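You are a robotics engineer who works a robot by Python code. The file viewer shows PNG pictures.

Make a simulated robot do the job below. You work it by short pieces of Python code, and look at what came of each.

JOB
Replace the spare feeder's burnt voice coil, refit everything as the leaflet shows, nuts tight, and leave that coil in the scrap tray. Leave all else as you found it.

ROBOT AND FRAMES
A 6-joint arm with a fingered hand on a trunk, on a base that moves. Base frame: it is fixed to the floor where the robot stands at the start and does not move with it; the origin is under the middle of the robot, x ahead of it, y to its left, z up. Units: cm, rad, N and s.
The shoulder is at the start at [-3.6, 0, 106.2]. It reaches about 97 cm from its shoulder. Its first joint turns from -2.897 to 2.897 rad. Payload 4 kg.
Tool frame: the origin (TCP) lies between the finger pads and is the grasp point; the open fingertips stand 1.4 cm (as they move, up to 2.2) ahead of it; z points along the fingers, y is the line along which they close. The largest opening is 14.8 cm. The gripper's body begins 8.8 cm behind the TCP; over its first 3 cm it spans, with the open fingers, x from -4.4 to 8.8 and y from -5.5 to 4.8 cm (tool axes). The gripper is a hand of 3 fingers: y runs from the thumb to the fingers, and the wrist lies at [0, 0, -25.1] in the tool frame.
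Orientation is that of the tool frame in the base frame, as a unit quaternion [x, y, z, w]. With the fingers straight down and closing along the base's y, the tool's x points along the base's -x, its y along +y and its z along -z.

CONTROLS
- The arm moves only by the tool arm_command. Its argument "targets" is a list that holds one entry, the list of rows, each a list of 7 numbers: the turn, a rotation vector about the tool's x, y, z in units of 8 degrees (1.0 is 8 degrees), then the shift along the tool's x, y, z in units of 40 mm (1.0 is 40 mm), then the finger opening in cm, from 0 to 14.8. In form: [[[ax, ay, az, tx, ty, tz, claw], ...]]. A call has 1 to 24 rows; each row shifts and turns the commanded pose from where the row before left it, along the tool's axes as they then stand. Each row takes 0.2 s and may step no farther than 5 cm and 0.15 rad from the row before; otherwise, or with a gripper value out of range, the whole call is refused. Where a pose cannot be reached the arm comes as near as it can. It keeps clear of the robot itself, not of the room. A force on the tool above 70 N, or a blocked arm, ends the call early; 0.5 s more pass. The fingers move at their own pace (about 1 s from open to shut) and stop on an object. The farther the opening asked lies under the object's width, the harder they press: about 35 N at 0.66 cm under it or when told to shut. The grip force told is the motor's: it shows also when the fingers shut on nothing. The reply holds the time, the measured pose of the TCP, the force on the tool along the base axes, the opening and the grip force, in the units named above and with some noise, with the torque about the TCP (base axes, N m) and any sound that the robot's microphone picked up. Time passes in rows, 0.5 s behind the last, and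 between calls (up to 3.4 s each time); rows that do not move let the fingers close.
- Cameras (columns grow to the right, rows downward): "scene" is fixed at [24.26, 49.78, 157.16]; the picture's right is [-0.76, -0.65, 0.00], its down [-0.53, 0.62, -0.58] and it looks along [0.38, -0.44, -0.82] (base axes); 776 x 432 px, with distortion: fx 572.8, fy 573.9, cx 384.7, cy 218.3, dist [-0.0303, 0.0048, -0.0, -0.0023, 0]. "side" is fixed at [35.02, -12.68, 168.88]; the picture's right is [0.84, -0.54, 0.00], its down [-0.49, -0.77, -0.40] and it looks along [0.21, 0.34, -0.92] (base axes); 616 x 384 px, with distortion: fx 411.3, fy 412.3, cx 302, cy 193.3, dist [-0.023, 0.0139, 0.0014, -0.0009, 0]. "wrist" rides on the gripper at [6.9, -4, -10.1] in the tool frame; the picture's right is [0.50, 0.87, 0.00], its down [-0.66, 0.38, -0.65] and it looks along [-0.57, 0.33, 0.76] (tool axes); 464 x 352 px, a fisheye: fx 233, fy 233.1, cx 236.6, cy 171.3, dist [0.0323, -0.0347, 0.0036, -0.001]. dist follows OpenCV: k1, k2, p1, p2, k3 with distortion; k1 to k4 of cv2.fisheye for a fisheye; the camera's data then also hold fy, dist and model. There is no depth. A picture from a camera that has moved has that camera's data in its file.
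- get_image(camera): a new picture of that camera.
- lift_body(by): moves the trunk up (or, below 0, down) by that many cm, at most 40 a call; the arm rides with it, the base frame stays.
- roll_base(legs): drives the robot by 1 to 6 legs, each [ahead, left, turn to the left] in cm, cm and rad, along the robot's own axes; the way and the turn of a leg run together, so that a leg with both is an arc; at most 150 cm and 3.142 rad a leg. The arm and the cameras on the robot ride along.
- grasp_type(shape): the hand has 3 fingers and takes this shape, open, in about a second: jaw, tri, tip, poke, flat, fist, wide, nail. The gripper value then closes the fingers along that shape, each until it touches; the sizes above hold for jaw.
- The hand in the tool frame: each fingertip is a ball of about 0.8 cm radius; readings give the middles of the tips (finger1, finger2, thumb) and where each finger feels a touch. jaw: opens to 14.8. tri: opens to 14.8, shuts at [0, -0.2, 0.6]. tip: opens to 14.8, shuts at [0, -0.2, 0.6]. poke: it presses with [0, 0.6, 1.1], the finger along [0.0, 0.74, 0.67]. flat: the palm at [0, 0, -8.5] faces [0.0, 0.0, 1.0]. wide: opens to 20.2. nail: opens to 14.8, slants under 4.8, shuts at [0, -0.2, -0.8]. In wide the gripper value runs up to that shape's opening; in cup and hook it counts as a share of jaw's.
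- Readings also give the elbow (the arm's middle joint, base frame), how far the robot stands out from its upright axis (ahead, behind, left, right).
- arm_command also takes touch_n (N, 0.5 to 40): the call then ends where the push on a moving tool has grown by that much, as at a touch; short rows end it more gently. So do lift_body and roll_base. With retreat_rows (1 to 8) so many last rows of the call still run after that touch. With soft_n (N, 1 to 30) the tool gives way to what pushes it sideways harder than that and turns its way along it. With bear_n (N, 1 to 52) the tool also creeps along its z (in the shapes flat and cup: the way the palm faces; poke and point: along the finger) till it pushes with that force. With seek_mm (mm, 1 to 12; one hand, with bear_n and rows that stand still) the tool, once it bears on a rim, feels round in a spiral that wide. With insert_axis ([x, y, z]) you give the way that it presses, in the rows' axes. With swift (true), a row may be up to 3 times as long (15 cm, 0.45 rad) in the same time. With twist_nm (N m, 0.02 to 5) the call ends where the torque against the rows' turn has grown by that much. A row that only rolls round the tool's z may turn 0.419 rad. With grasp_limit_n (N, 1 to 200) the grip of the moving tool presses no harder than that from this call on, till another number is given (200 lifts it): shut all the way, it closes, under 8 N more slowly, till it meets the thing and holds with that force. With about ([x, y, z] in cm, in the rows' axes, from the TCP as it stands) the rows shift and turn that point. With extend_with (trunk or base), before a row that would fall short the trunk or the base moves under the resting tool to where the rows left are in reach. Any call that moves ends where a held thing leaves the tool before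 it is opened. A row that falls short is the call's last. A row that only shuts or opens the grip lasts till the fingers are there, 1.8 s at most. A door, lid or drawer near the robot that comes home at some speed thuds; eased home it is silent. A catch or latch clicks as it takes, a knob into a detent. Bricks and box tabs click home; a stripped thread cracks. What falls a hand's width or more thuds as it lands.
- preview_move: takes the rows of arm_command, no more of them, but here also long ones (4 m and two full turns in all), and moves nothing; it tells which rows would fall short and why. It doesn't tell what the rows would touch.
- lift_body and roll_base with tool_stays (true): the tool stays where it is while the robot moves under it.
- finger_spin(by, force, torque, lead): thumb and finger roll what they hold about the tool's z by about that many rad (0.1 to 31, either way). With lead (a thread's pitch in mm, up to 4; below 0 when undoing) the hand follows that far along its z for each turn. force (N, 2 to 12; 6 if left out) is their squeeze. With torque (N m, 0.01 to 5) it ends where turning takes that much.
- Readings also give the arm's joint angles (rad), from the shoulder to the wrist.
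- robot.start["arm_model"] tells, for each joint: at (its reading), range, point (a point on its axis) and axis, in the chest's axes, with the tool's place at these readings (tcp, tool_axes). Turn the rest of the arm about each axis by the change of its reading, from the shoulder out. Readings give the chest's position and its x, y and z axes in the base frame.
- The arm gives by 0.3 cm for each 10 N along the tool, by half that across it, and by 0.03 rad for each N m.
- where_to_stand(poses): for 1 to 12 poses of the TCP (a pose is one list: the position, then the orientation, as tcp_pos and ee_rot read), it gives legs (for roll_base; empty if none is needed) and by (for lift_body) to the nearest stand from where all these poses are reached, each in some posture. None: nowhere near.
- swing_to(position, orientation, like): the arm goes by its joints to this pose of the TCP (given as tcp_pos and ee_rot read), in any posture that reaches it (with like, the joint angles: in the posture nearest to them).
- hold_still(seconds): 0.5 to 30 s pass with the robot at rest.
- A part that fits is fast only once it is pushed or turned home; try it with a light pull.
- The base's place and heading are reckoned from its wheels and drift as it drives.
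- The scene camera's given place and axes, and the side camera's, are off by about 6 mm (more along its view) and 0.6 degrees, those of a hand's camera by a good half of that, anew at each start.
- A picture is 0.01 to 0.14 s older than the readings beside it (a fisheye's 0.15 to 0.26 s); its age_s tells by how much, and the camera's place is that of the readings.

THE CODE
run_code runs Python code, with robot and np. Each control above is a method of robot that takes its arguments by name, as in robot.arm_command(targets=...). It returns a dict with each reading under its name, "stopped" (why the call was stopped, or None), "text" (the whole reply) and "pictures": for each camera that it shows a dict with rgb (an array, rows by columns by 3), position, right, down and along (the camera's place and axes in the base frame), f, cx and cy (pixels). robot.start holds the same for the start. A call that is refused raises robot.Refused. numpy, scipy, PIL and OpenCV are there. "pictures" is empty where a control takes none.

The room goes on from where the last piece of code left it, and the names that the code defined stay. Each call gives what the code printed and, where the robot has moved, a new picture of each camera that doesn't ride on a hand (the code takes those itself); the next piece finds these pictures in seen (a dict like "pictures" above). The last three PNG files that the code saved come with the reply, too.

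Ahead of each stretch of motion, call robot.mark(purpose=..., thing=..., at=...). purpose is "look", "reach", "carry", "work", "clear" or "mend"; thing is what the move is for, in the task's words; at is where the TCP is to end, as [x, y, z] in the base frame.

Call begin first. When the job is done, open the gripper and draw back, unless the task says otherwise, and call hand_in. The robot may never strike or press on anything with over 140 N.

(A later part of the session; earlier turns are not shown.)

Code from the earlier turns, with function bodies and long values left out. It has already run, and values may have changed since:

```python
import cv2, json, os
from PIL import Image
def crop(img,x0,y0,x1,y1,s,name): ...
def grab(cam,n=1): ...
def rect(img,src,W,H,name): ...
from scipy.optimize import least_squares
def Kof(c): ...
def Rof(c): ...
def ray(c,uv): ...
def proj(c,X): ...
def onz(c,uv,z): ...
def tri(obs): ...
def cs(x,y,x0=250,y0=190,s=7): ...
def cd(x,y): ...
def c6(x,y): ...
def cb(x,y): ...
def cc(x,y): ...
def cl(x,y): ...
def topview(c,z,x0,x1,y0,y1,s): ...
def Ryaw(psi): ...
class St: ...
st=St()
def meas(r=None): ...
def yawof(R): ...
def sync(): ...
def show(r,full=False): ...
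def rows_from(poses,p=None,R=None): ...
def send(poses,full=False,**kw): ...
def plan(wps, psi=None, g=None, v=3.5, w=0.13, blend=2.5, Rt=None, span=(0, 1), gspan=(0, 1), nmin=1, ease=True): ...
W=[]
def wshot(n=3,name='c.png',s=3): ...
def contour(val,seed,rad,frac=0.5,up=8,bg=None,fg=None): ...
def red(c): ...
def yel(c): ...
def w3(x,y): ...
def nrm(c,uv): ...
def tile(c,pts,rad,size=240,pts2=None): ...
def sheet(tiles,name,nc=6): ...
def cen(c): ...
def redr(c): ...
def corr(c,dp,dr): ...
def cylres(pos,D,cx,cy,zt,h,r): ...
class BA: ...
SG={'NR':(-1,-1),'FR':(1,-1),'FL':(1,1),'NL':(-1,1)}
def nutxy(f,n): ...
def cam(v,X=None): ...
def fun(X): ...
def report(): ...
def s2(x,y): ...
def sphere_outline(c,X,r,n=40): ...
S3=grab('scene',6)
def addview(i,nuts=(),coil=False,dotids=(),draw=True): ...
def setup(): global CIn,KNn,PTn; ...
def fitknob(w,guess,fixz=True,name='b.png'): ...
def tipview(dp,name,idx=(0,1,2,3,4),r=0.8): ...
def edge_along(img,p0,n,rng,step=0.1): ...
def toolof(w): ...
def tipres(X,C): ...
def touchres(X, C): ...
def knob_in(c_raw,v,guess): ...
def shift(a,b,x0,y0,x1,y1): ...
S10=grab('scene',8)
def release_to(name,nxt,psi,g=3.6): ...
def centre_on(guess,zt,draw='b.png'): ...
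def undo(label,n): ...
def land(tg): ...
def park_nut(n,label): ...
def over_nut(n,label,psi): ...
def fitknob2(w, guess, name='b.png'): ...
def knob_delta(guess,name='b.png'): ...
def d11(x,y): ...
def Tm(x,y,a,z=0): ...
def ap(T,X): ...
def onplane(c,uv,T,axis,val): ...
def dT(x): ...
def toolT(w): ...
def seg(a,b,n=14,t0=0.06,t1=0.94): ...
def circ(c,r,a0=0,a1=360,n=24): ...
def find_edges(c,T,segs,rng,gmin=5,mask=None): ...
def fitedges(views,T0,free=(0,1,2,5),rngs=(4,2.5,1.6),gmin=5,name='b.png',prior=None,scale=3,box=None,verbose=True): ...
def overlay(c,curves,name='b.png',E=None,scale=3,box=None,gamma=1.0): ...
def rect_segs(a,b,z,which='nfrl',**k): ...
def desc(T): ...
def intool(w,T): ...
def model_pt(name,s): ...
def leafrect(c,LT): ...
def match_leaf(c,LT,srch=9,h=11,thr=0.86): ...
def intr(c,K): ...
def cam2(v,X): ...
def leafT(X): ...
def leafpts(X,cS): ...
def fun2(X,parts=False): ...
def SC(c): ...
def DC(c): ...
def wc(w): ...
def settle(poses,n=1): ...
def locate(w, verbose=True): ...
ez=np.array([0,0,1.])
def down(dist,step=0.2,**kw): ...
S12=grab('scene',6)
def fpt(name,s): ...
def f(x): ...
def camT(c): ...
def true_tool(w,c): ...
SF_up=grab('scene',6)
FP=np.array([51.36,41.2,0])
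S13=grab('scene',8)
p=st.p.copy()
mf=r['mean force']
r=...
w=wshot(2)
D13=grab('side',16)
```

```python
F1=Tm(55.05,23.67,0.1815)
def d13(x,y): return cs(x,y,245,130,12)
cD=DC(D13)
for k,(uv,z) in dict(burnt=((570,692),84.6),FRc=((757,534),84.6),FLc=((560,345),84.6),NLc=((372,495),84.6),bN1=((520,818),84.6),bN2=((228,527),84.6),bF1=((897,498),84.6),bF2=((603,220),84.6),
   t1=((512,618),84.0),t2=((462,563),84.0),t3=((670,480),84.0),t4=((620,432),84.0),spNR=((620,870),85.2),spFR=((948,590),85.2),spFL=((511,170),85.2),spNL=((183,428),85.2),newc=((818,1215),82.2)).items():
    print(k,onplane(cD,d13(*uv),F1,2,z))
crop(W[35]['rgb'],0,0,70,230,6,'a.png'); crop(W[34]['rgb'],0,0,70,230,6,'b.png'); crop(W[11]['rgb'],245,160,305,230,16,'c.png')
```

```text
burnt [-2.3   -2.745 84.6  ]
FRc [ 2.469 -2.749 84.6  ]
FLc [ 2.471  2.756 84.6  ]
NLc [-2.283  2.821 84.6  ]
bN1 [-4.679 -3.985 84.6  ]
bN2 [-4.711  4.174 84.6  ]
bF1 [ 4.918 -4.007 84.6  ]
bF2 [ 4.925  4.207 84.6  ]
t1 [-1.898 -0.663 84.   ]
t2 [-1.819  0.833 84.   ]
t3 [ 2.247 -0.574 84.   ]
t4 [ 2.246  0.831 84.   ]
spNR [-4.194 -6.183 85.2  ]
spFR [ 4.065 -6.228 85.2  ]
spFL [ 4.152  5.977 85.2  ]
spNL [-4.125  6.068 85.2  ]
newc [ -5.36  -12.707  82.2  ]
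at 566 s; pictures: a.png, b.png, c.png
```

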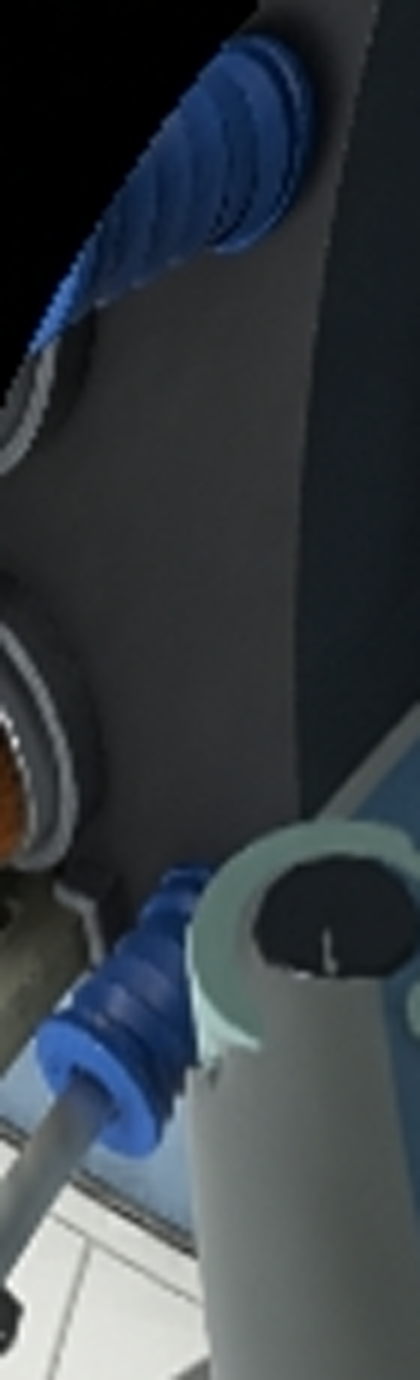

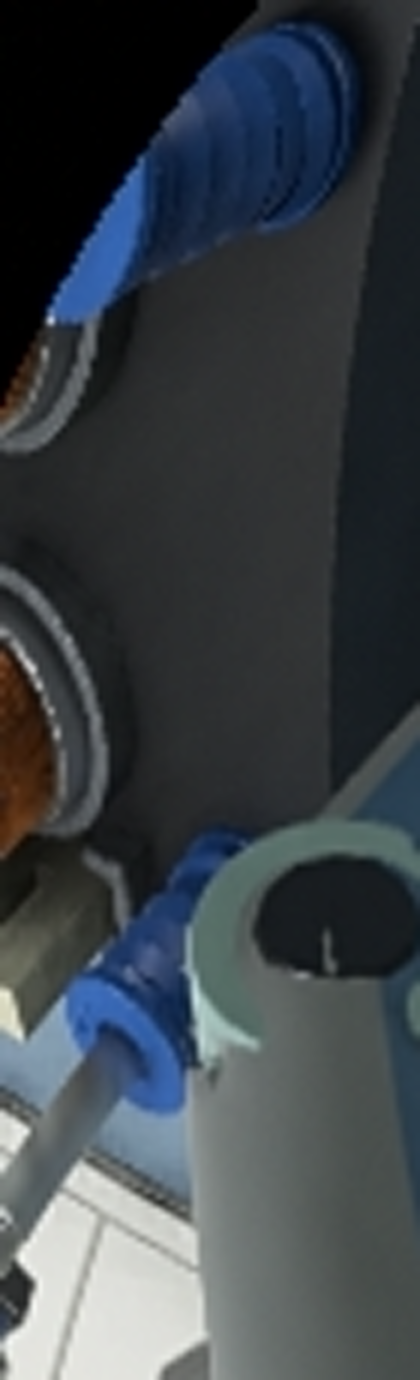

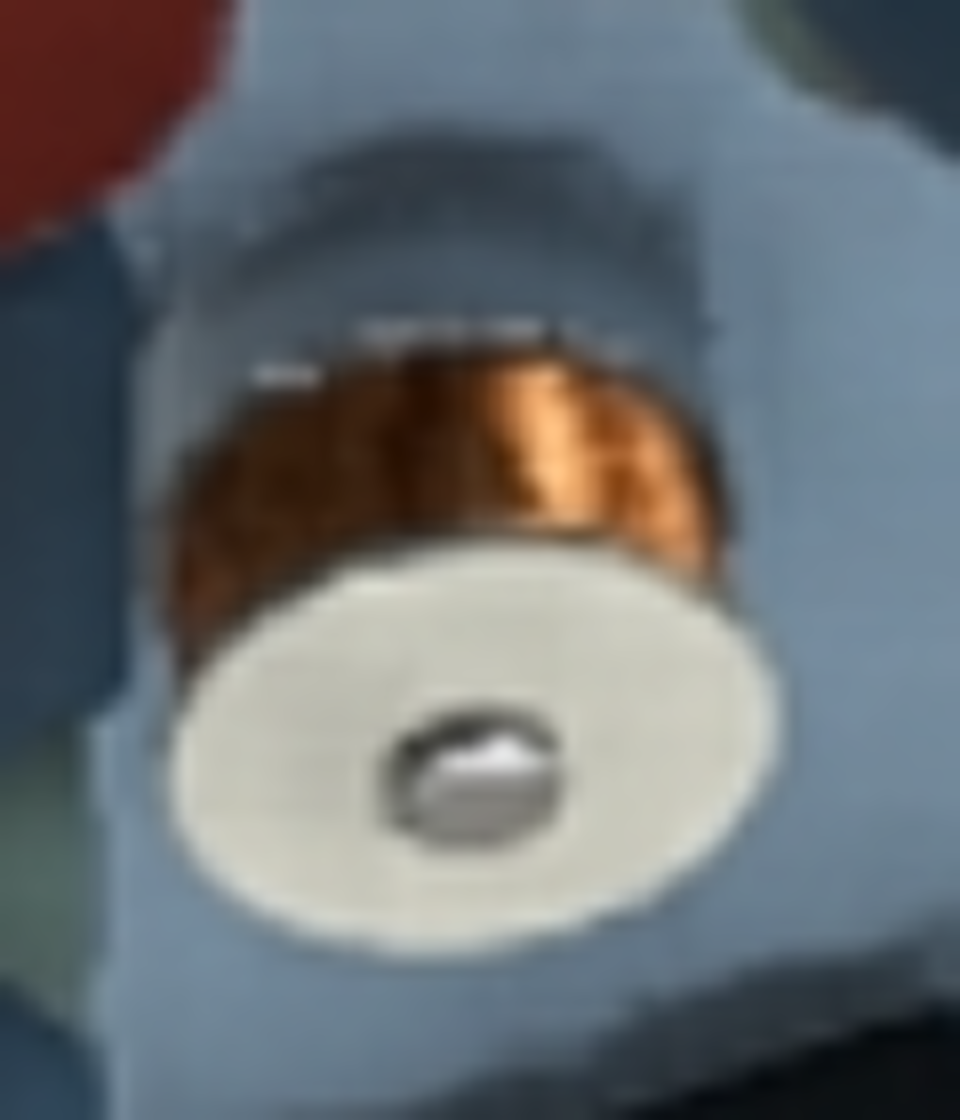

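```python
def cam_in_tool(w):
    c=wc(w); p,R=toolof(w); c=dict(c); c['position']=R.T@(c['position']-p)
    for k in('right','down','along'): c[k]=R.T@c[k]
    return c
ct=cam_in_tool(W[24]); print(ct['position'])
for i,(a,b) in {24:((247,295),(199,458)),25:((345,333),(184,460)),2:((479,395),(262,459)),3:((510,403),(295,463)),5:((516,403),(306,465)),9:((562,423),(358,478)),4:((576,427),(371,480))}.items():
    print(i,W[i]['tips'][2],[onplane(ct,w3(*q),np.eye(4),0,0.95).round(2) for q in (a,b)])
# widths of the far finger's links
for i,rows_ in {5:[(590,656,755),(665,663,746),(740,663,750),(820,657,749),(900,652,755)]}.items():
    for y,x0,x1 in rows_: print(y,np.degrees(np.arccos(ray(ct,w3(x0,y))@ray(ct,w3(x1,y)))))
crop(S10['rgb'],400,190,480,245,16,'a.png'); crop(S3['rgb'],335,200,400,260,20,'b.png')
```

```text
[ 6.529 -3.567 -9.413]
24 [ 0.   -8.24  0.56] [array([ 0.95, -7.65, -1.51]), array([ 0.95, -6.46, -4.52])]
25 [-0.05 -5.71  0.67] [array([ 0.95, -6.06, -1.42]), array([ 0.95, -6.59, -4.64])]
2 [ 0.03 -3.25  0.57] [array([ 0.95, -3.98, -1.5 ]), array([ 0.95, -5.84, -4.16])]
3 [ 0.   -2.57  0.58] [array([ 0.95, -3.54, -1.38]), array([ 0.95, -5.5 , -4.02])]
5 [-0.06 -2.43  0.64] [array([ 0.95, -3.46, -1.32]), array([ 0.95, -5.38, -3.98])]
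9 [-0.04 -1.61  0.64] [array([ 0.95, -2.76, -1.31]), array([ 0.95, -4.79, -3.84])]
4 [ 0.   -1.18  0.57] [array([ 0.95, -2.55, -1.26]), array([ 0.95, -4.65, -3.79])]
590 8.091399771481669
665 6.738431904367983
740 6.985454108906707
820 7.267702484186736
900 7.971485571287609
at 566 s; pictures: a.png, b.png
```

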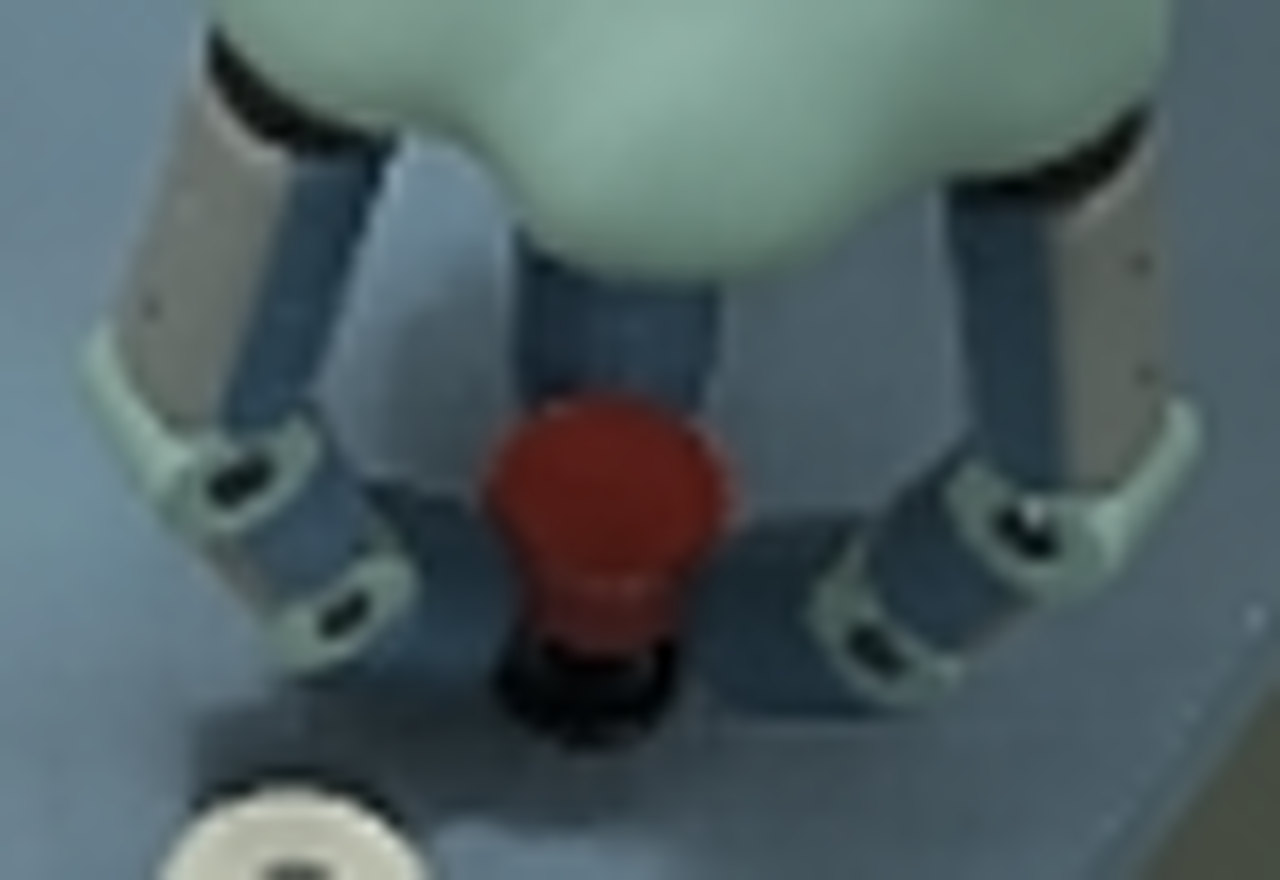

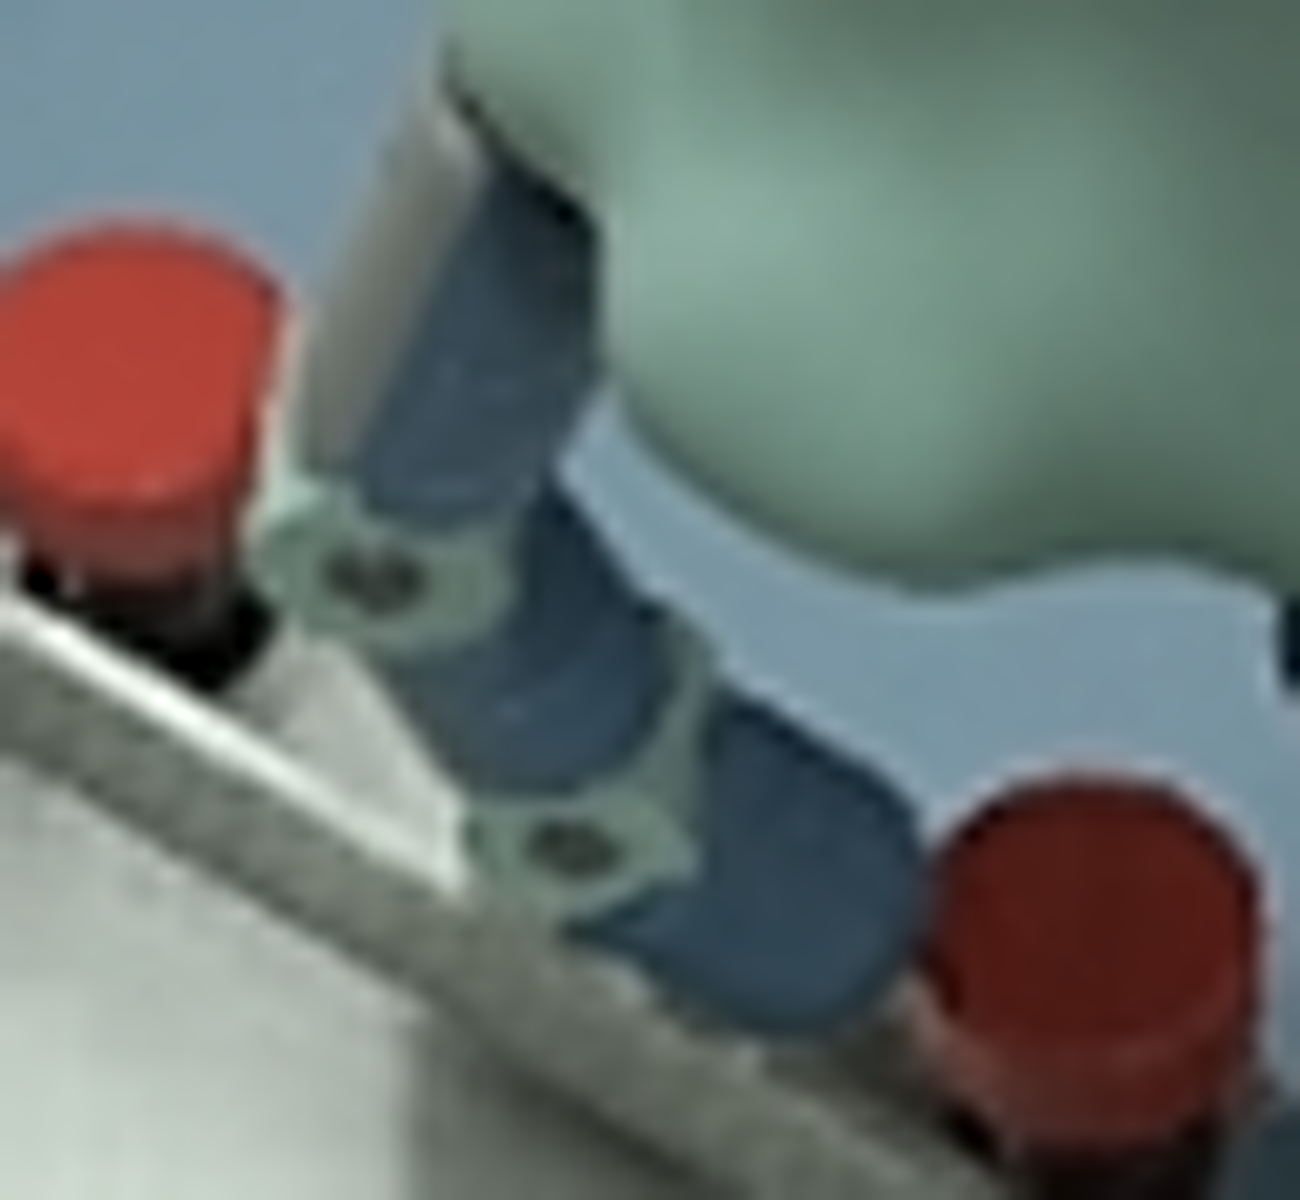

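```python
CB=ap(F1,[-2.38,-2.78,84.7]); print(CB)
robot.mark(purpose='reach',thing='burnt voice coil',at=[CB[0],CB[1],85.3])
p=st.p.copy()
r=send(settle(plan([[p[0],p[1],88.0],[52.0,36,92.0],[53.0,26.5,91.8]],psi=np.radians(40),g=5.0,blend=3,span=(0.25,1),gspan=(0.2,1),v=3.2),1),full=True)
w=wshot(3,'a.png'); cA=locate(w); WA=w
r=send(settle(plan([[CB[0]+0.2,CB[1]+0.6,91.3],[CB[0]+0.2,CB[1]+0.1,88.3]],psi=np.radians(50.4),g=3.6,blend=2,span=(0,0.7),v=2.2),2),full=True)
w=wshot(3); cB=locate(w); WB=w
S14=grab('scene',8); crop(S14['rgb'],260,210,420,370,9,'b.png')
```

```text
[53.211 20.506 84.7  ]
t 568.1 p [52.99 26.55 91.77] yaw 39.9 z [-0.003, 0.003, -1.0] F [0.1, -0.5, -0.4] M [0.01, 0.01, 0.0] gap 5.54 gf 4.4 stop None ["joints allow a turn about the tool's z of: [4.712, -1.222]"]
  tips [[2.84, 1.56, 0.48], [-2.78, 1.6, 0.5], [-0.02, -3.81, 0.57]] j [-0.454, 0.665, 0.0, 1.213, -0.08, 1.11, -1.782]
W 37 [ 50.27  19.05 101.77]
leaflet 21 shift [ 0.026 -0.226 -0.018] [-0.001  0.    -0.001]
t 569.9 p [53.56 20.67 88.29] yaw 50.2 z [-0.005, 0.006, -1.0] F [-0.1, -0.1, 0.2] M [0.0, 0.01, -0.02] gap 3.57 gf 0.0 stop None ['mean force: [0.31, 0.21, -0.2]', "joints allow a turn about the tool's z of: [5.061, -0.873]"]
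  tips [[2.35, 1.29, 0.61], [-2.23, 1.27, 0.61], [0.03, -2.66, 0.56]] j [-0.354, 0.649, 0.0, 1.339, -0.065, 0.991, -2.059]
W 38 [52.15 12.55 98.3 ]
leaflet 19 shift [ 0.024 -0.032 -0.039] [-0.002 -0.001 -0.001]
at 570 s; pictures: scene, side, a.png, c.png, b.png
```

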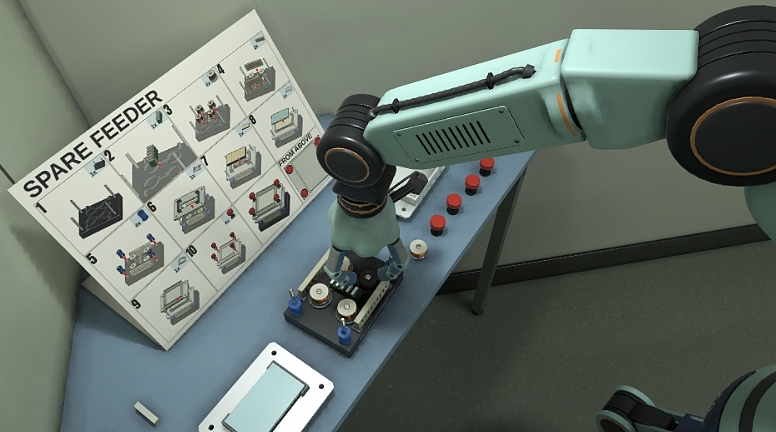

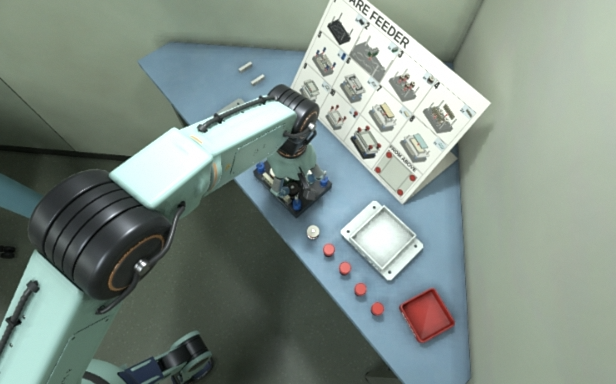

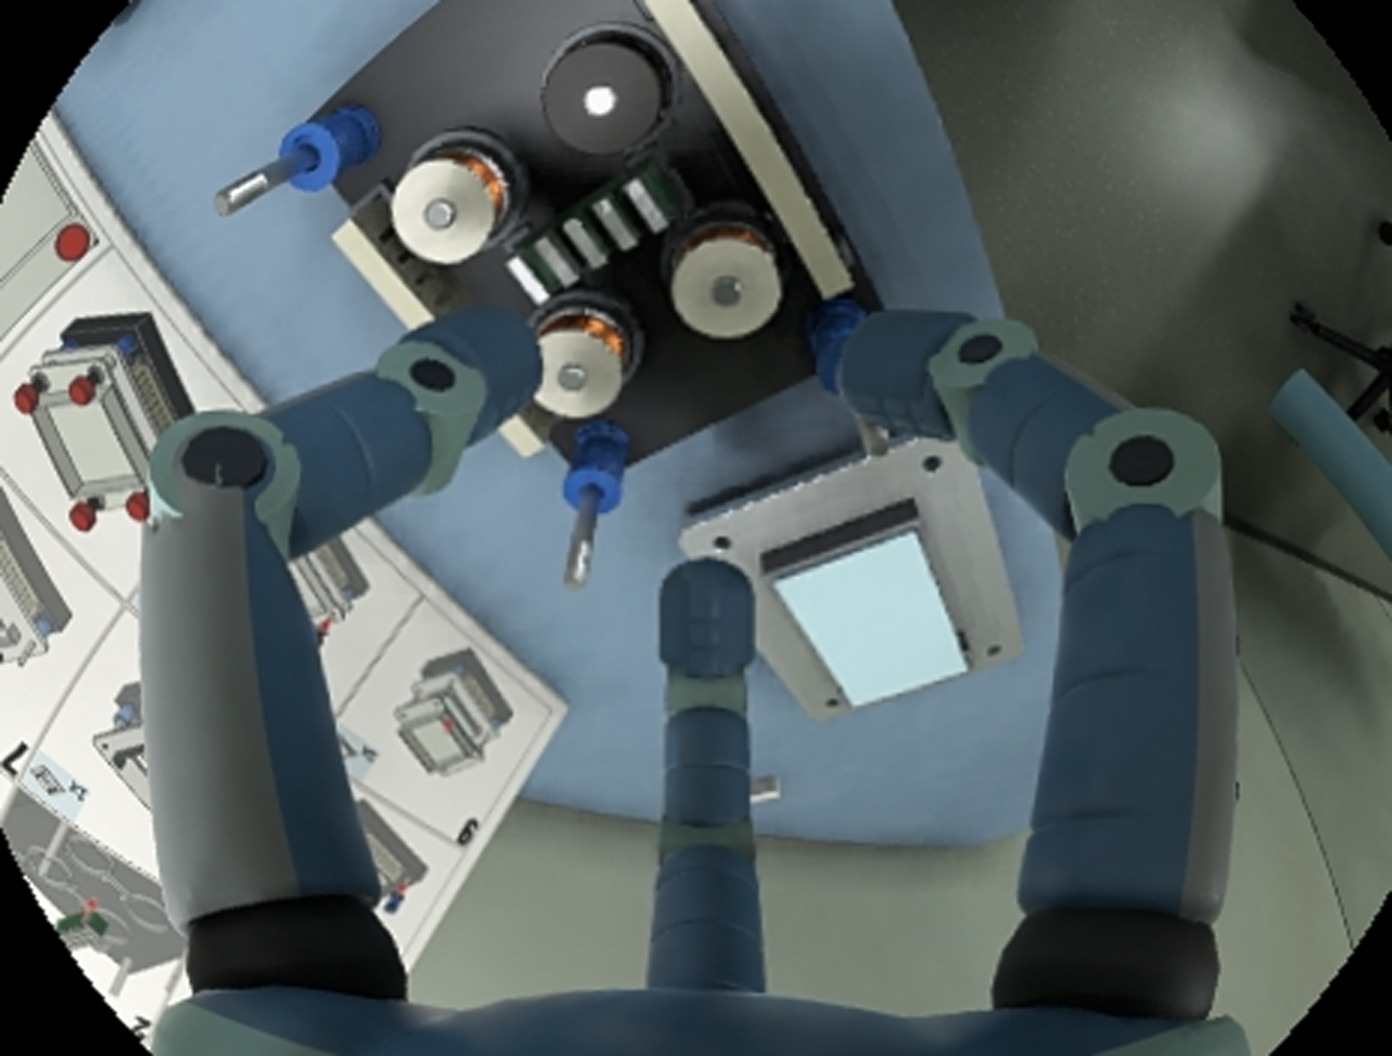

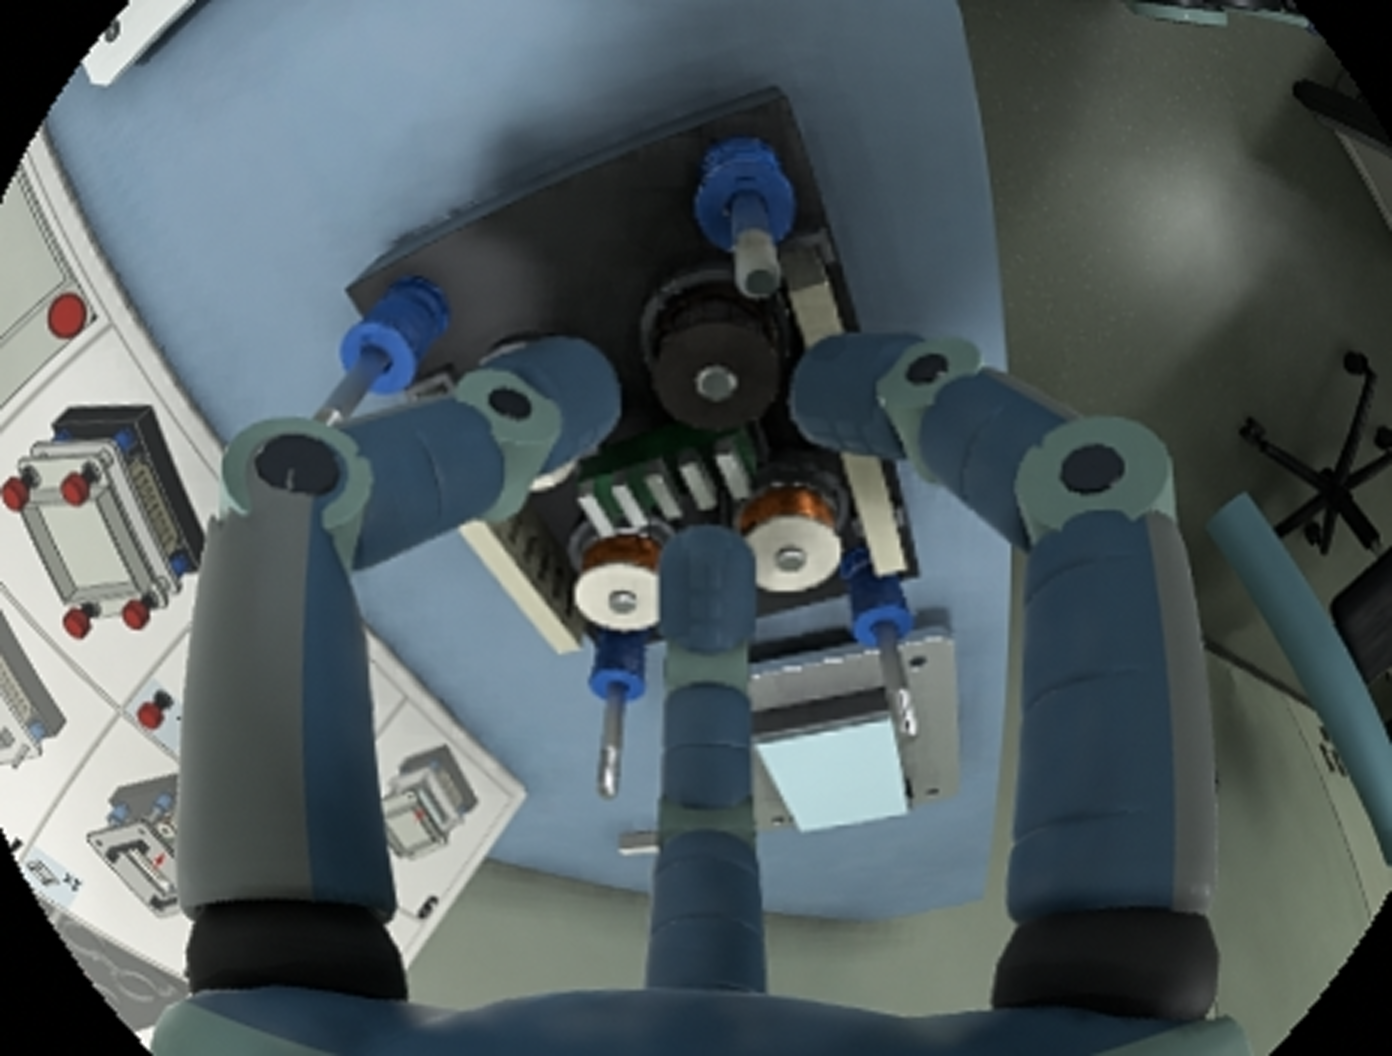

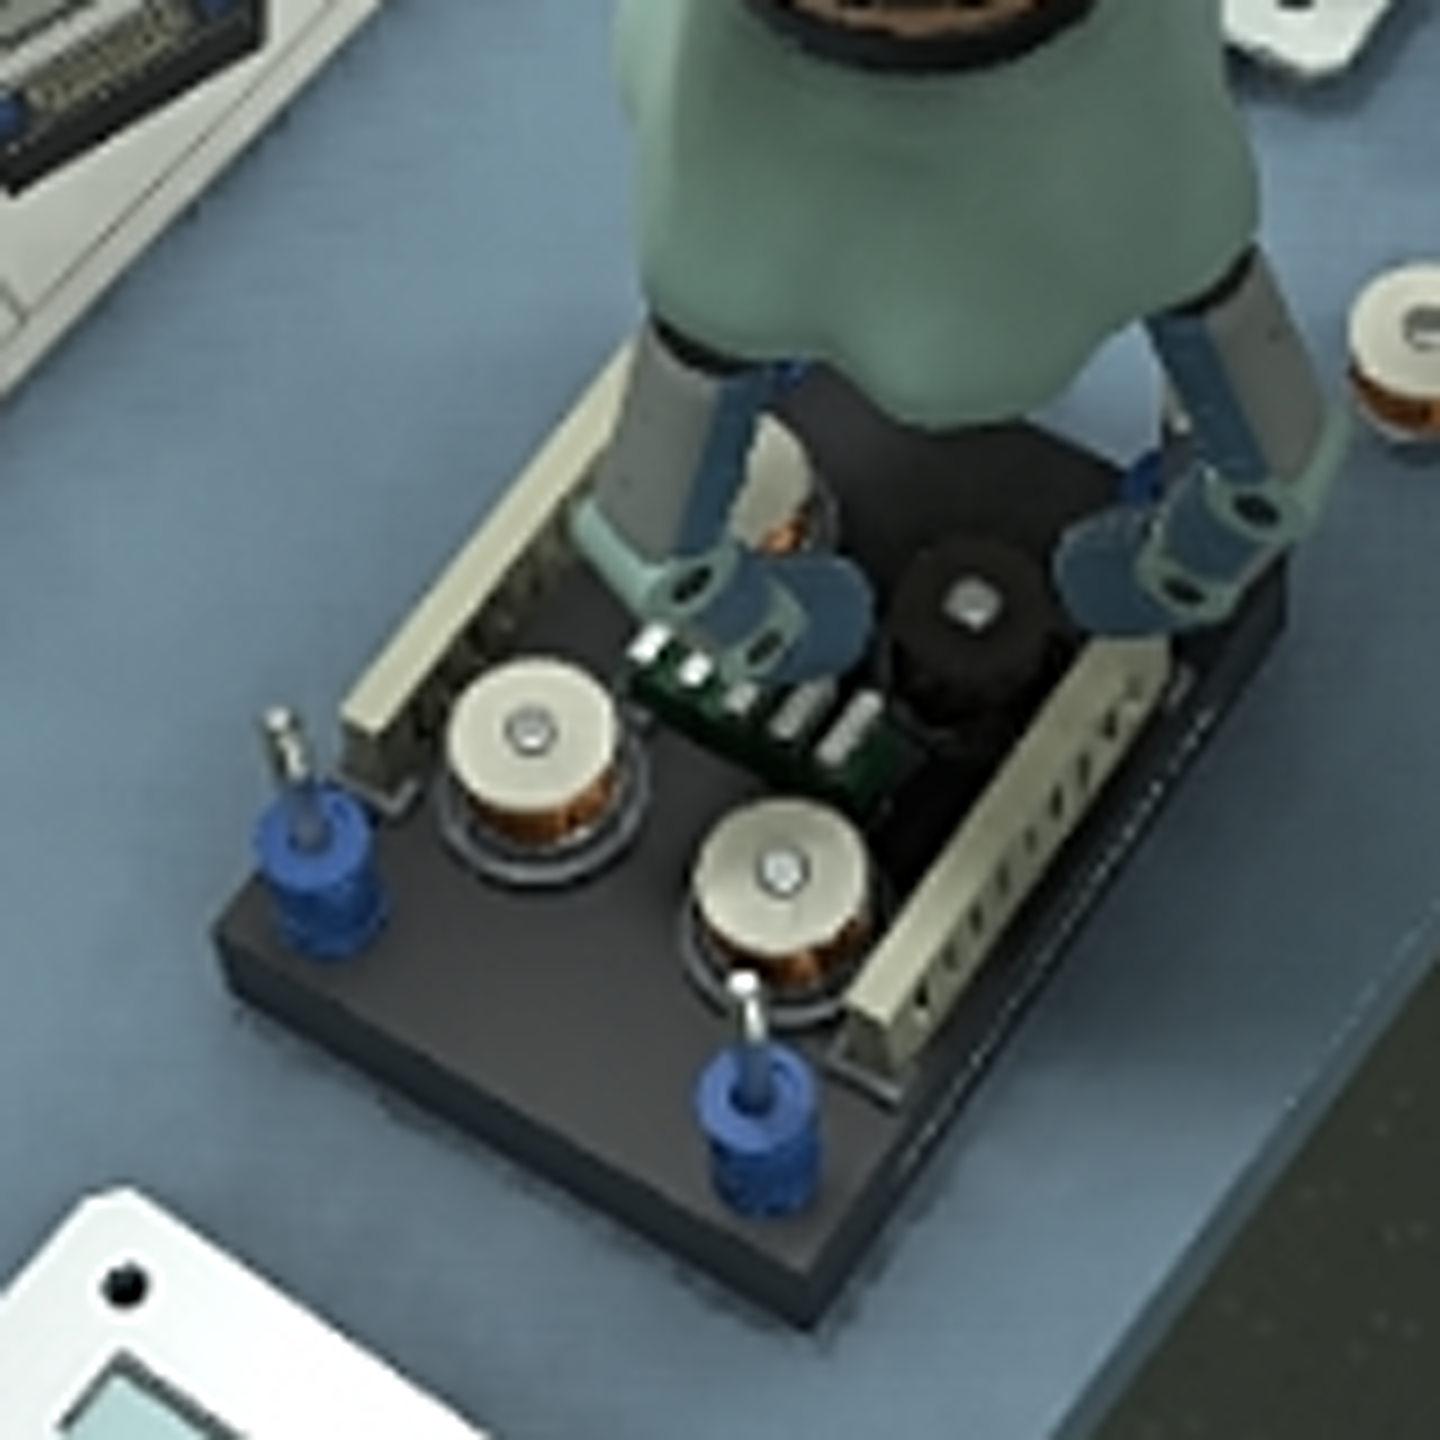

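```python
def gcrop(c,x0,y0,x1,y1,s,name,gam=0.6):
    im=(255*(c['f32'][y0:y1,x0:x1]/255)**gam).clip(0,255).astype(np.uint8)
    Image.fromarray(cv2.resize(im,None,fx=s,fy=s,interpolation=cv2.INTER_CUBIC)).save(name)
gcrop(WA,100,0,300,180,7,'a.png'); gcrop(WB,140,40,320,240,7,'b.png')
print(shift(S12,S14,340,345,360,362),shift(S12,S14,280,308,292,325))
```

```text
(array([0.19, 0.08]), 0.53) (array([ 0.55, -1.7 ]), 0.77)
at 570 s; pictures: a.png, b.png
```

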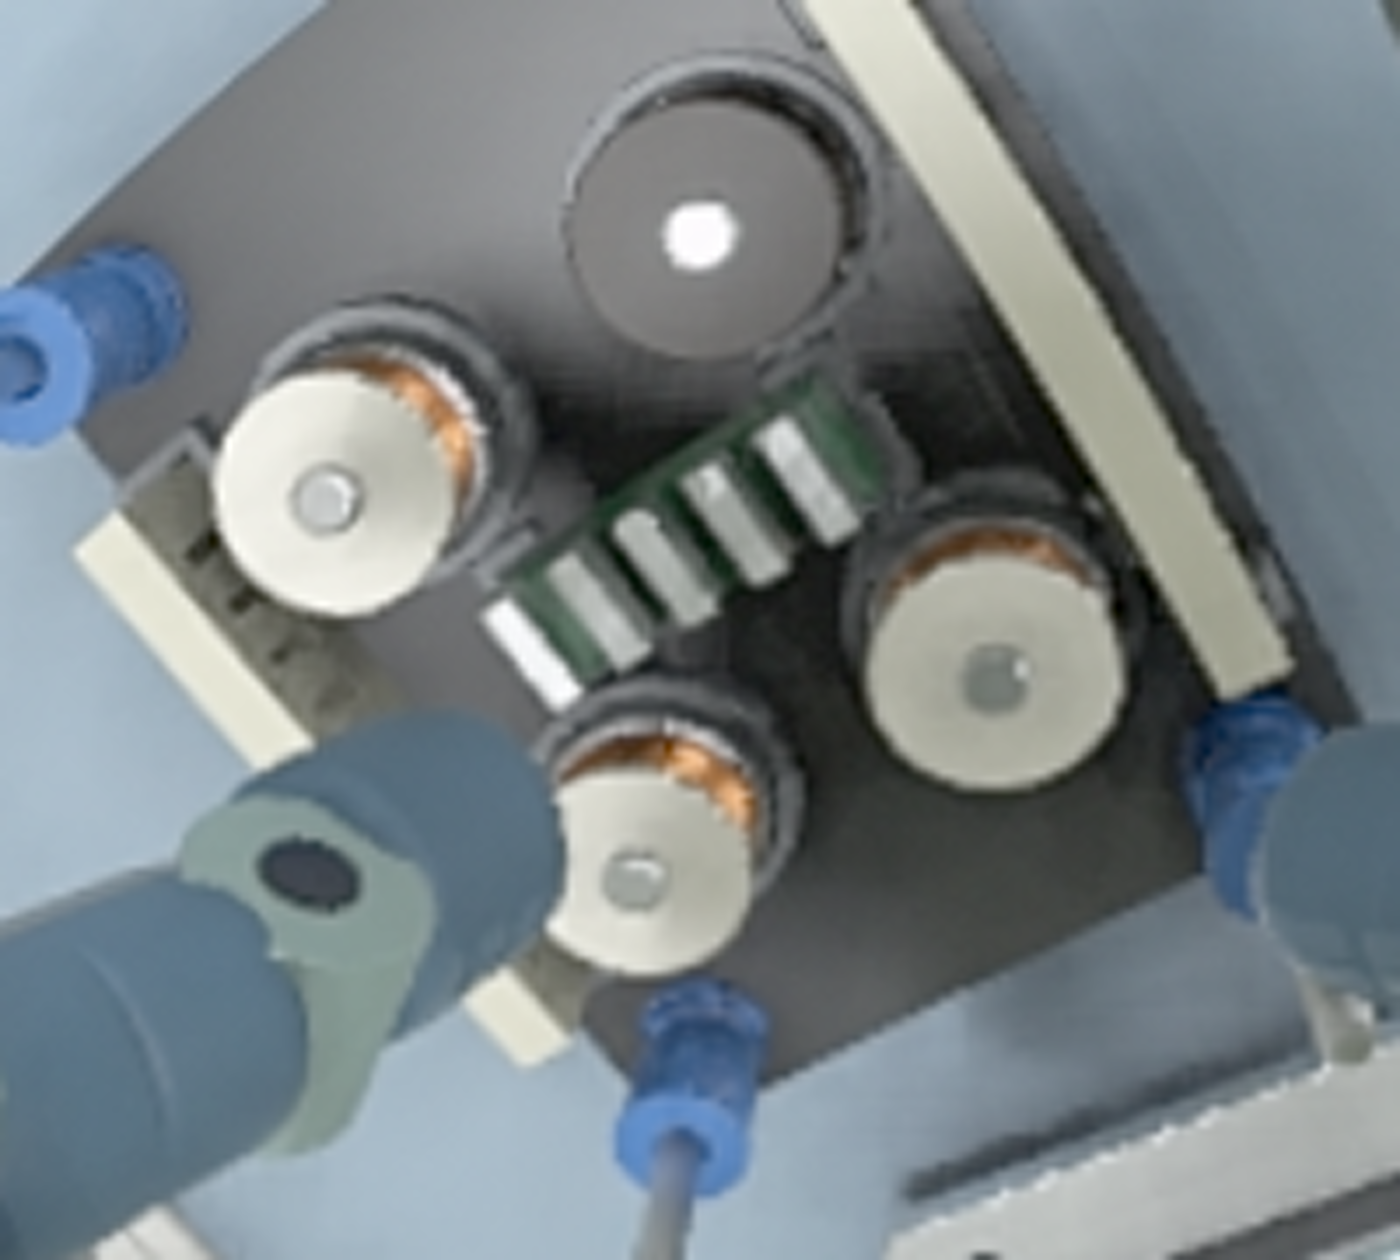

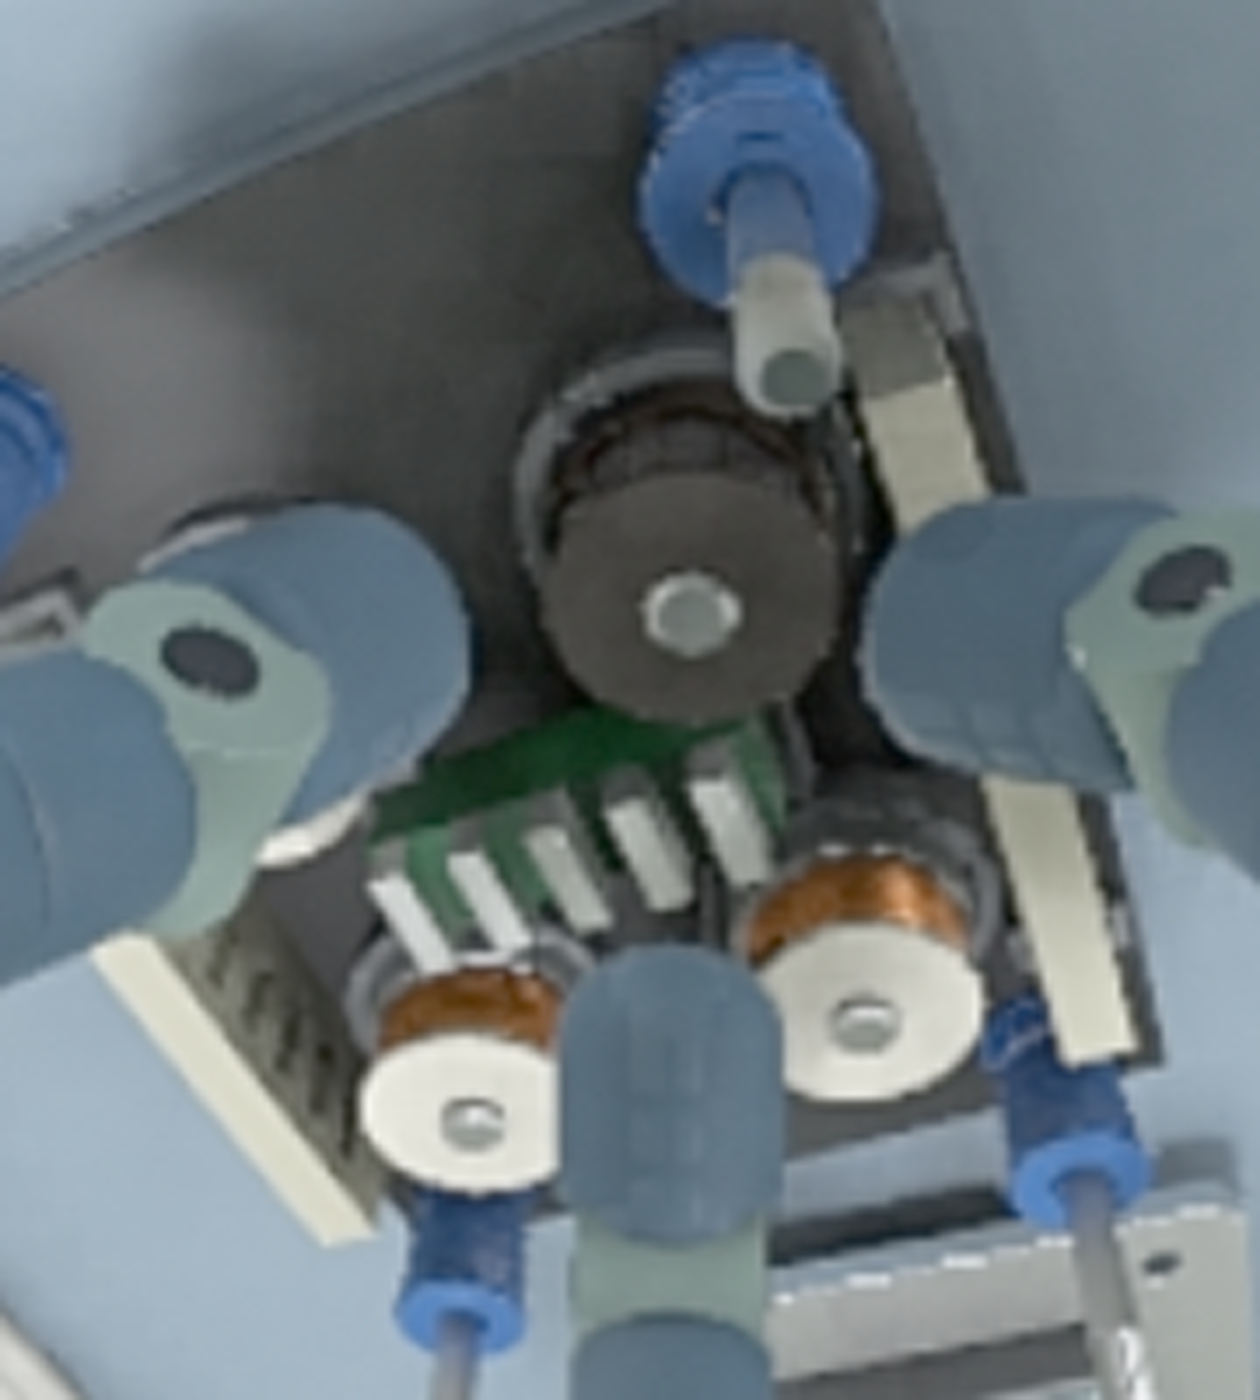

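```python
A_=lambda x,y:cs(x,y,100,0,7); B_=lambda x,y:cs(x,y,140,40,7); C_=lambda x,y:cs(x,y,260,210,9)
gk=['cu','cv','cz','pz','bi','bo','bv','bz','tu','tv','tz','sz','rz','Bu','Bv','Bz']
g0=np.array([2.38,2.78,84.7,84.85,4.38,5.22,4.1,84.9,2.05,0.72,84.3,85.15,88.75,5.6,7.35,82.4])
def gpt(name,s):
    kind,c=name.split('_'); su,sv=SG[c]
    return np.array({'c':[su*s['cu'],sv*s['cv'],s['cz']],'p':[su*s['cu'],sv*s['cv'],s['pz']],'bi':[su*s['bi'],sv*s['bv'],s['bz']],'bo':[su*s['bo'],sv*s['bv'],s['bz']],
      't':[su*s['tu'],sv*s['tv'],s['tz']],'s':[su*4.185,sv*6.145,s['sz']],'r':[su*4.185,sv*6.145,s['rz']],'B':[su*s['Bu'],sv*s['Bv'],s['Bz']]}[kind])
OG=[(cA,{k:A_(*v) for k,v in dict(c_NR=(704,228),p_NR=(701,234),c_FR=(334,493),p_FR=(324,499),c_NL=(996,671),p_NL=(995,681),c_FL=(638,872),p_FL=(633,881),bo_FR=(76,553),bi_FR=(115,510),bo_FL=(528,1068),bi_FL=(572,1045),bi_NL=(1226,703),bo_NL=(1296,662),t_NR=(785,416),t_NL=(861,527),t_FR=(483,620),t_FL=(557,712),s_FL=(682,1143)).items()}|{'s_FR':w3(309,156),'r_FR':w3(223,207),'r_FL':w3(573,582)}),
(cB,{k:B_(*v) for k,v in dict(c_NR=(690,597),p_NR=(691,617),c_NL=(860,1011),p_NL=(861,1028),c_FL=(472,1113),p_FL=(471,1130),bi_NR=(860,400),bo_NR=(951,372),bi_NL=(1066,1062),bo_NL=(1138,1050),bo_FL=(325,1245),bi_FL=(374,1233),t_NR=(733,772),t_NL=(772,877),t_FR=(369,880),s_NR=(757,203),r_NR=(795,378),s_NL=(1080,1180),s_FL=(460,1318),B_NL=(1165,1062)).items()}|{'s_FR':w3(378,355),'r_FL':w3(607,793),'r_NL':w3(909,733),'B_FR':w3(345,291),'B_NR':w3(786,97)}),
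(SC(S14),{k:C_(*v) for k,v in dict(c_FL=(532,734),p_FL=(532,731),c_NL=(783,877),p_NL=(783,870),p_NR=(972,601),bo_FL=(341,712),bi_FL=(379,736),bi_NL=(845,1002),bo_NL=(886,1026),s_FL=(312,835),s_NL=(756,1097),r_FL=(278,716),r_NL=(742,982),B_FL=(213,932),B_NL=(808,1272),t_NL=(838,766),t_NR=(884,700),t_FL=(632,652)).items()})]
def f(x):
    T=Tm(*x[:3]); s=dict(zip(gk,x[3:19])); out=[x[19:31]/np.array(([.07]*3+[.002]*3)*2)]
    for i,(cv,ob) in enumerate(OG):
        if i<2: cv=corr(cv,x[19+6*i:22+6*i],x[22+6*i:25+6*i])
        out.append(((proj(cv,ap(T,np.array([gpt(k,s) for k in ob])))-np.array(list(ob.values())))/0.4).ravel())
    return np.concatenate(out)
o=least_squares(f,np.r_[55.05,23.67,.1815,g0,np.zeros(12)],loss='soft_l1'); x=o.x; sd=np.sqrt(np.diag(np.linalg.pinv(o.jac.T@o.jac)))
print(x[:3],x[19:]); G=dict(zip(gk,x[3:19])); print({k:(round(float(G[k]),2),round(float(e),2)) for k,e in zip(gk,sd[3:19])}); print(o.fun.round(1))
F1=Tm(*x[:3]); cA2=corr(cA,x[19:22],x[22:25]); cB2=corr(cB,x[25:28],x[28:31])
TT=true_tool(WB,cB2); print(desc(TT),st.p)
cc=[-G['cu'],-G['cv']]
cur=[circ([*cc,G['cz']],1.32,n=40)[0],circ([*cc,82.9],1.68,n=40)[0],circ([*cc,82.9],1.48,n=40)[0],circ([-4.185,-6.145,G['sz']],0.85,n=30)[0],circ([G['cu'],-G['cv'],82.9],1.68,n=40)[0],circ([G['cu'],-G['cv'],G['cz']],1.32,n=40)[0]]
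_=overlay(cA2,[ap(F1,q) for q in cur],'a.png',box=(120,0,250,110),scale=10,gamma=0.6); _=overlay(cB2,[ap(F1,q) for q in cur],'b.png',box=(195,40,285,160),scale=10,gamma=0.6)
```

```text
[55.094 23.543  0.18 ] [-0.032 -0.049 -0.045 -0.    -0.001 -0.    -0.019 -0.016 -0.046  0.001  0.     0.001]
{'cu': (2.37, 0.01), 'cv': (2.77, 0.01), 'cz': (84.71, 0.06), 'pz': (84.98, 0.06), 'bi': (4.4, 0.02), 'bo': (5.18, 0.02), 'bv': (4.19, 0.01), 'bz': (84.95, 0.06), 'tu': (1.99, 0.01), 'tv': (0.7, 0.01), 'tz': (84.56, 0.06), 'sz': (84.98, 0.06), 'rz': (88.8, 0.06), 'Bu': (5.64, 0.02), 'Bv': (7.41, 0.03), 'Bz': (82.48, 0.08)}
[-0.5 -0.7 -0.6 -0.  -0.5 -0.1 -0.3 -0.2 -0.7  0.4  0.1  0.6 -0.4  1.  -0.7  0.  -0.1 -0.2  0.5  0.3 -0.3 -0.1  0.3 -0.2 -0.2 -0.2  0.3  0.7 -1.5
 -0.5  0.6 -0.1 -0.6  0.8  0.8 -0.6  0.3 -1.3 -1.2  1.9  0.9  0.   0.1 -0.4 -0.6 -1.8  0.2 -0.1 -0.2  0.3 -0.2  1.1  0.3 -1.7  0.6  0.8  0.3  0.2
  0.  -1.6  1.  -0.   1.4  0.   0.6 -0.3  0.3 -0.2  0.5  0.5  0.3  0.6  0.7  0.4 -1.3 -1.7 -0.4 -0.   1.1  0.  -2.4  0.4 -0.5 -0.5 -0.3  0.9  1.3
 -1.7 -1.  -0.3  0.1 -2.7 -0.2 -0.6  0.4  0.1 -1.5  2.  -0.8  0.2 -1.7  3.2  0.2 -0.7  0.2  1.2  0.5  0.2  0.  -1.3  0.4 -0.5  0.1 -0.8  0.5 -0.3
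 -1.7  0.5 -1.1  0.2 -0.5  0.1  0.2  0.2  0.   0.7  1.3 -0.2  0.3  1.1  1.   1.1 -0.5 -1.  -1.2  1.2 -0.3  0.2  0.2 -0.1 -0.9 -0. ]
pos [53.52 20.51 88.26] yaw 50.13 pitch -0.14 roll 0.48 [53.411 20.606 88.3  ]
at 570 s; pictures: a.png, b.png
```

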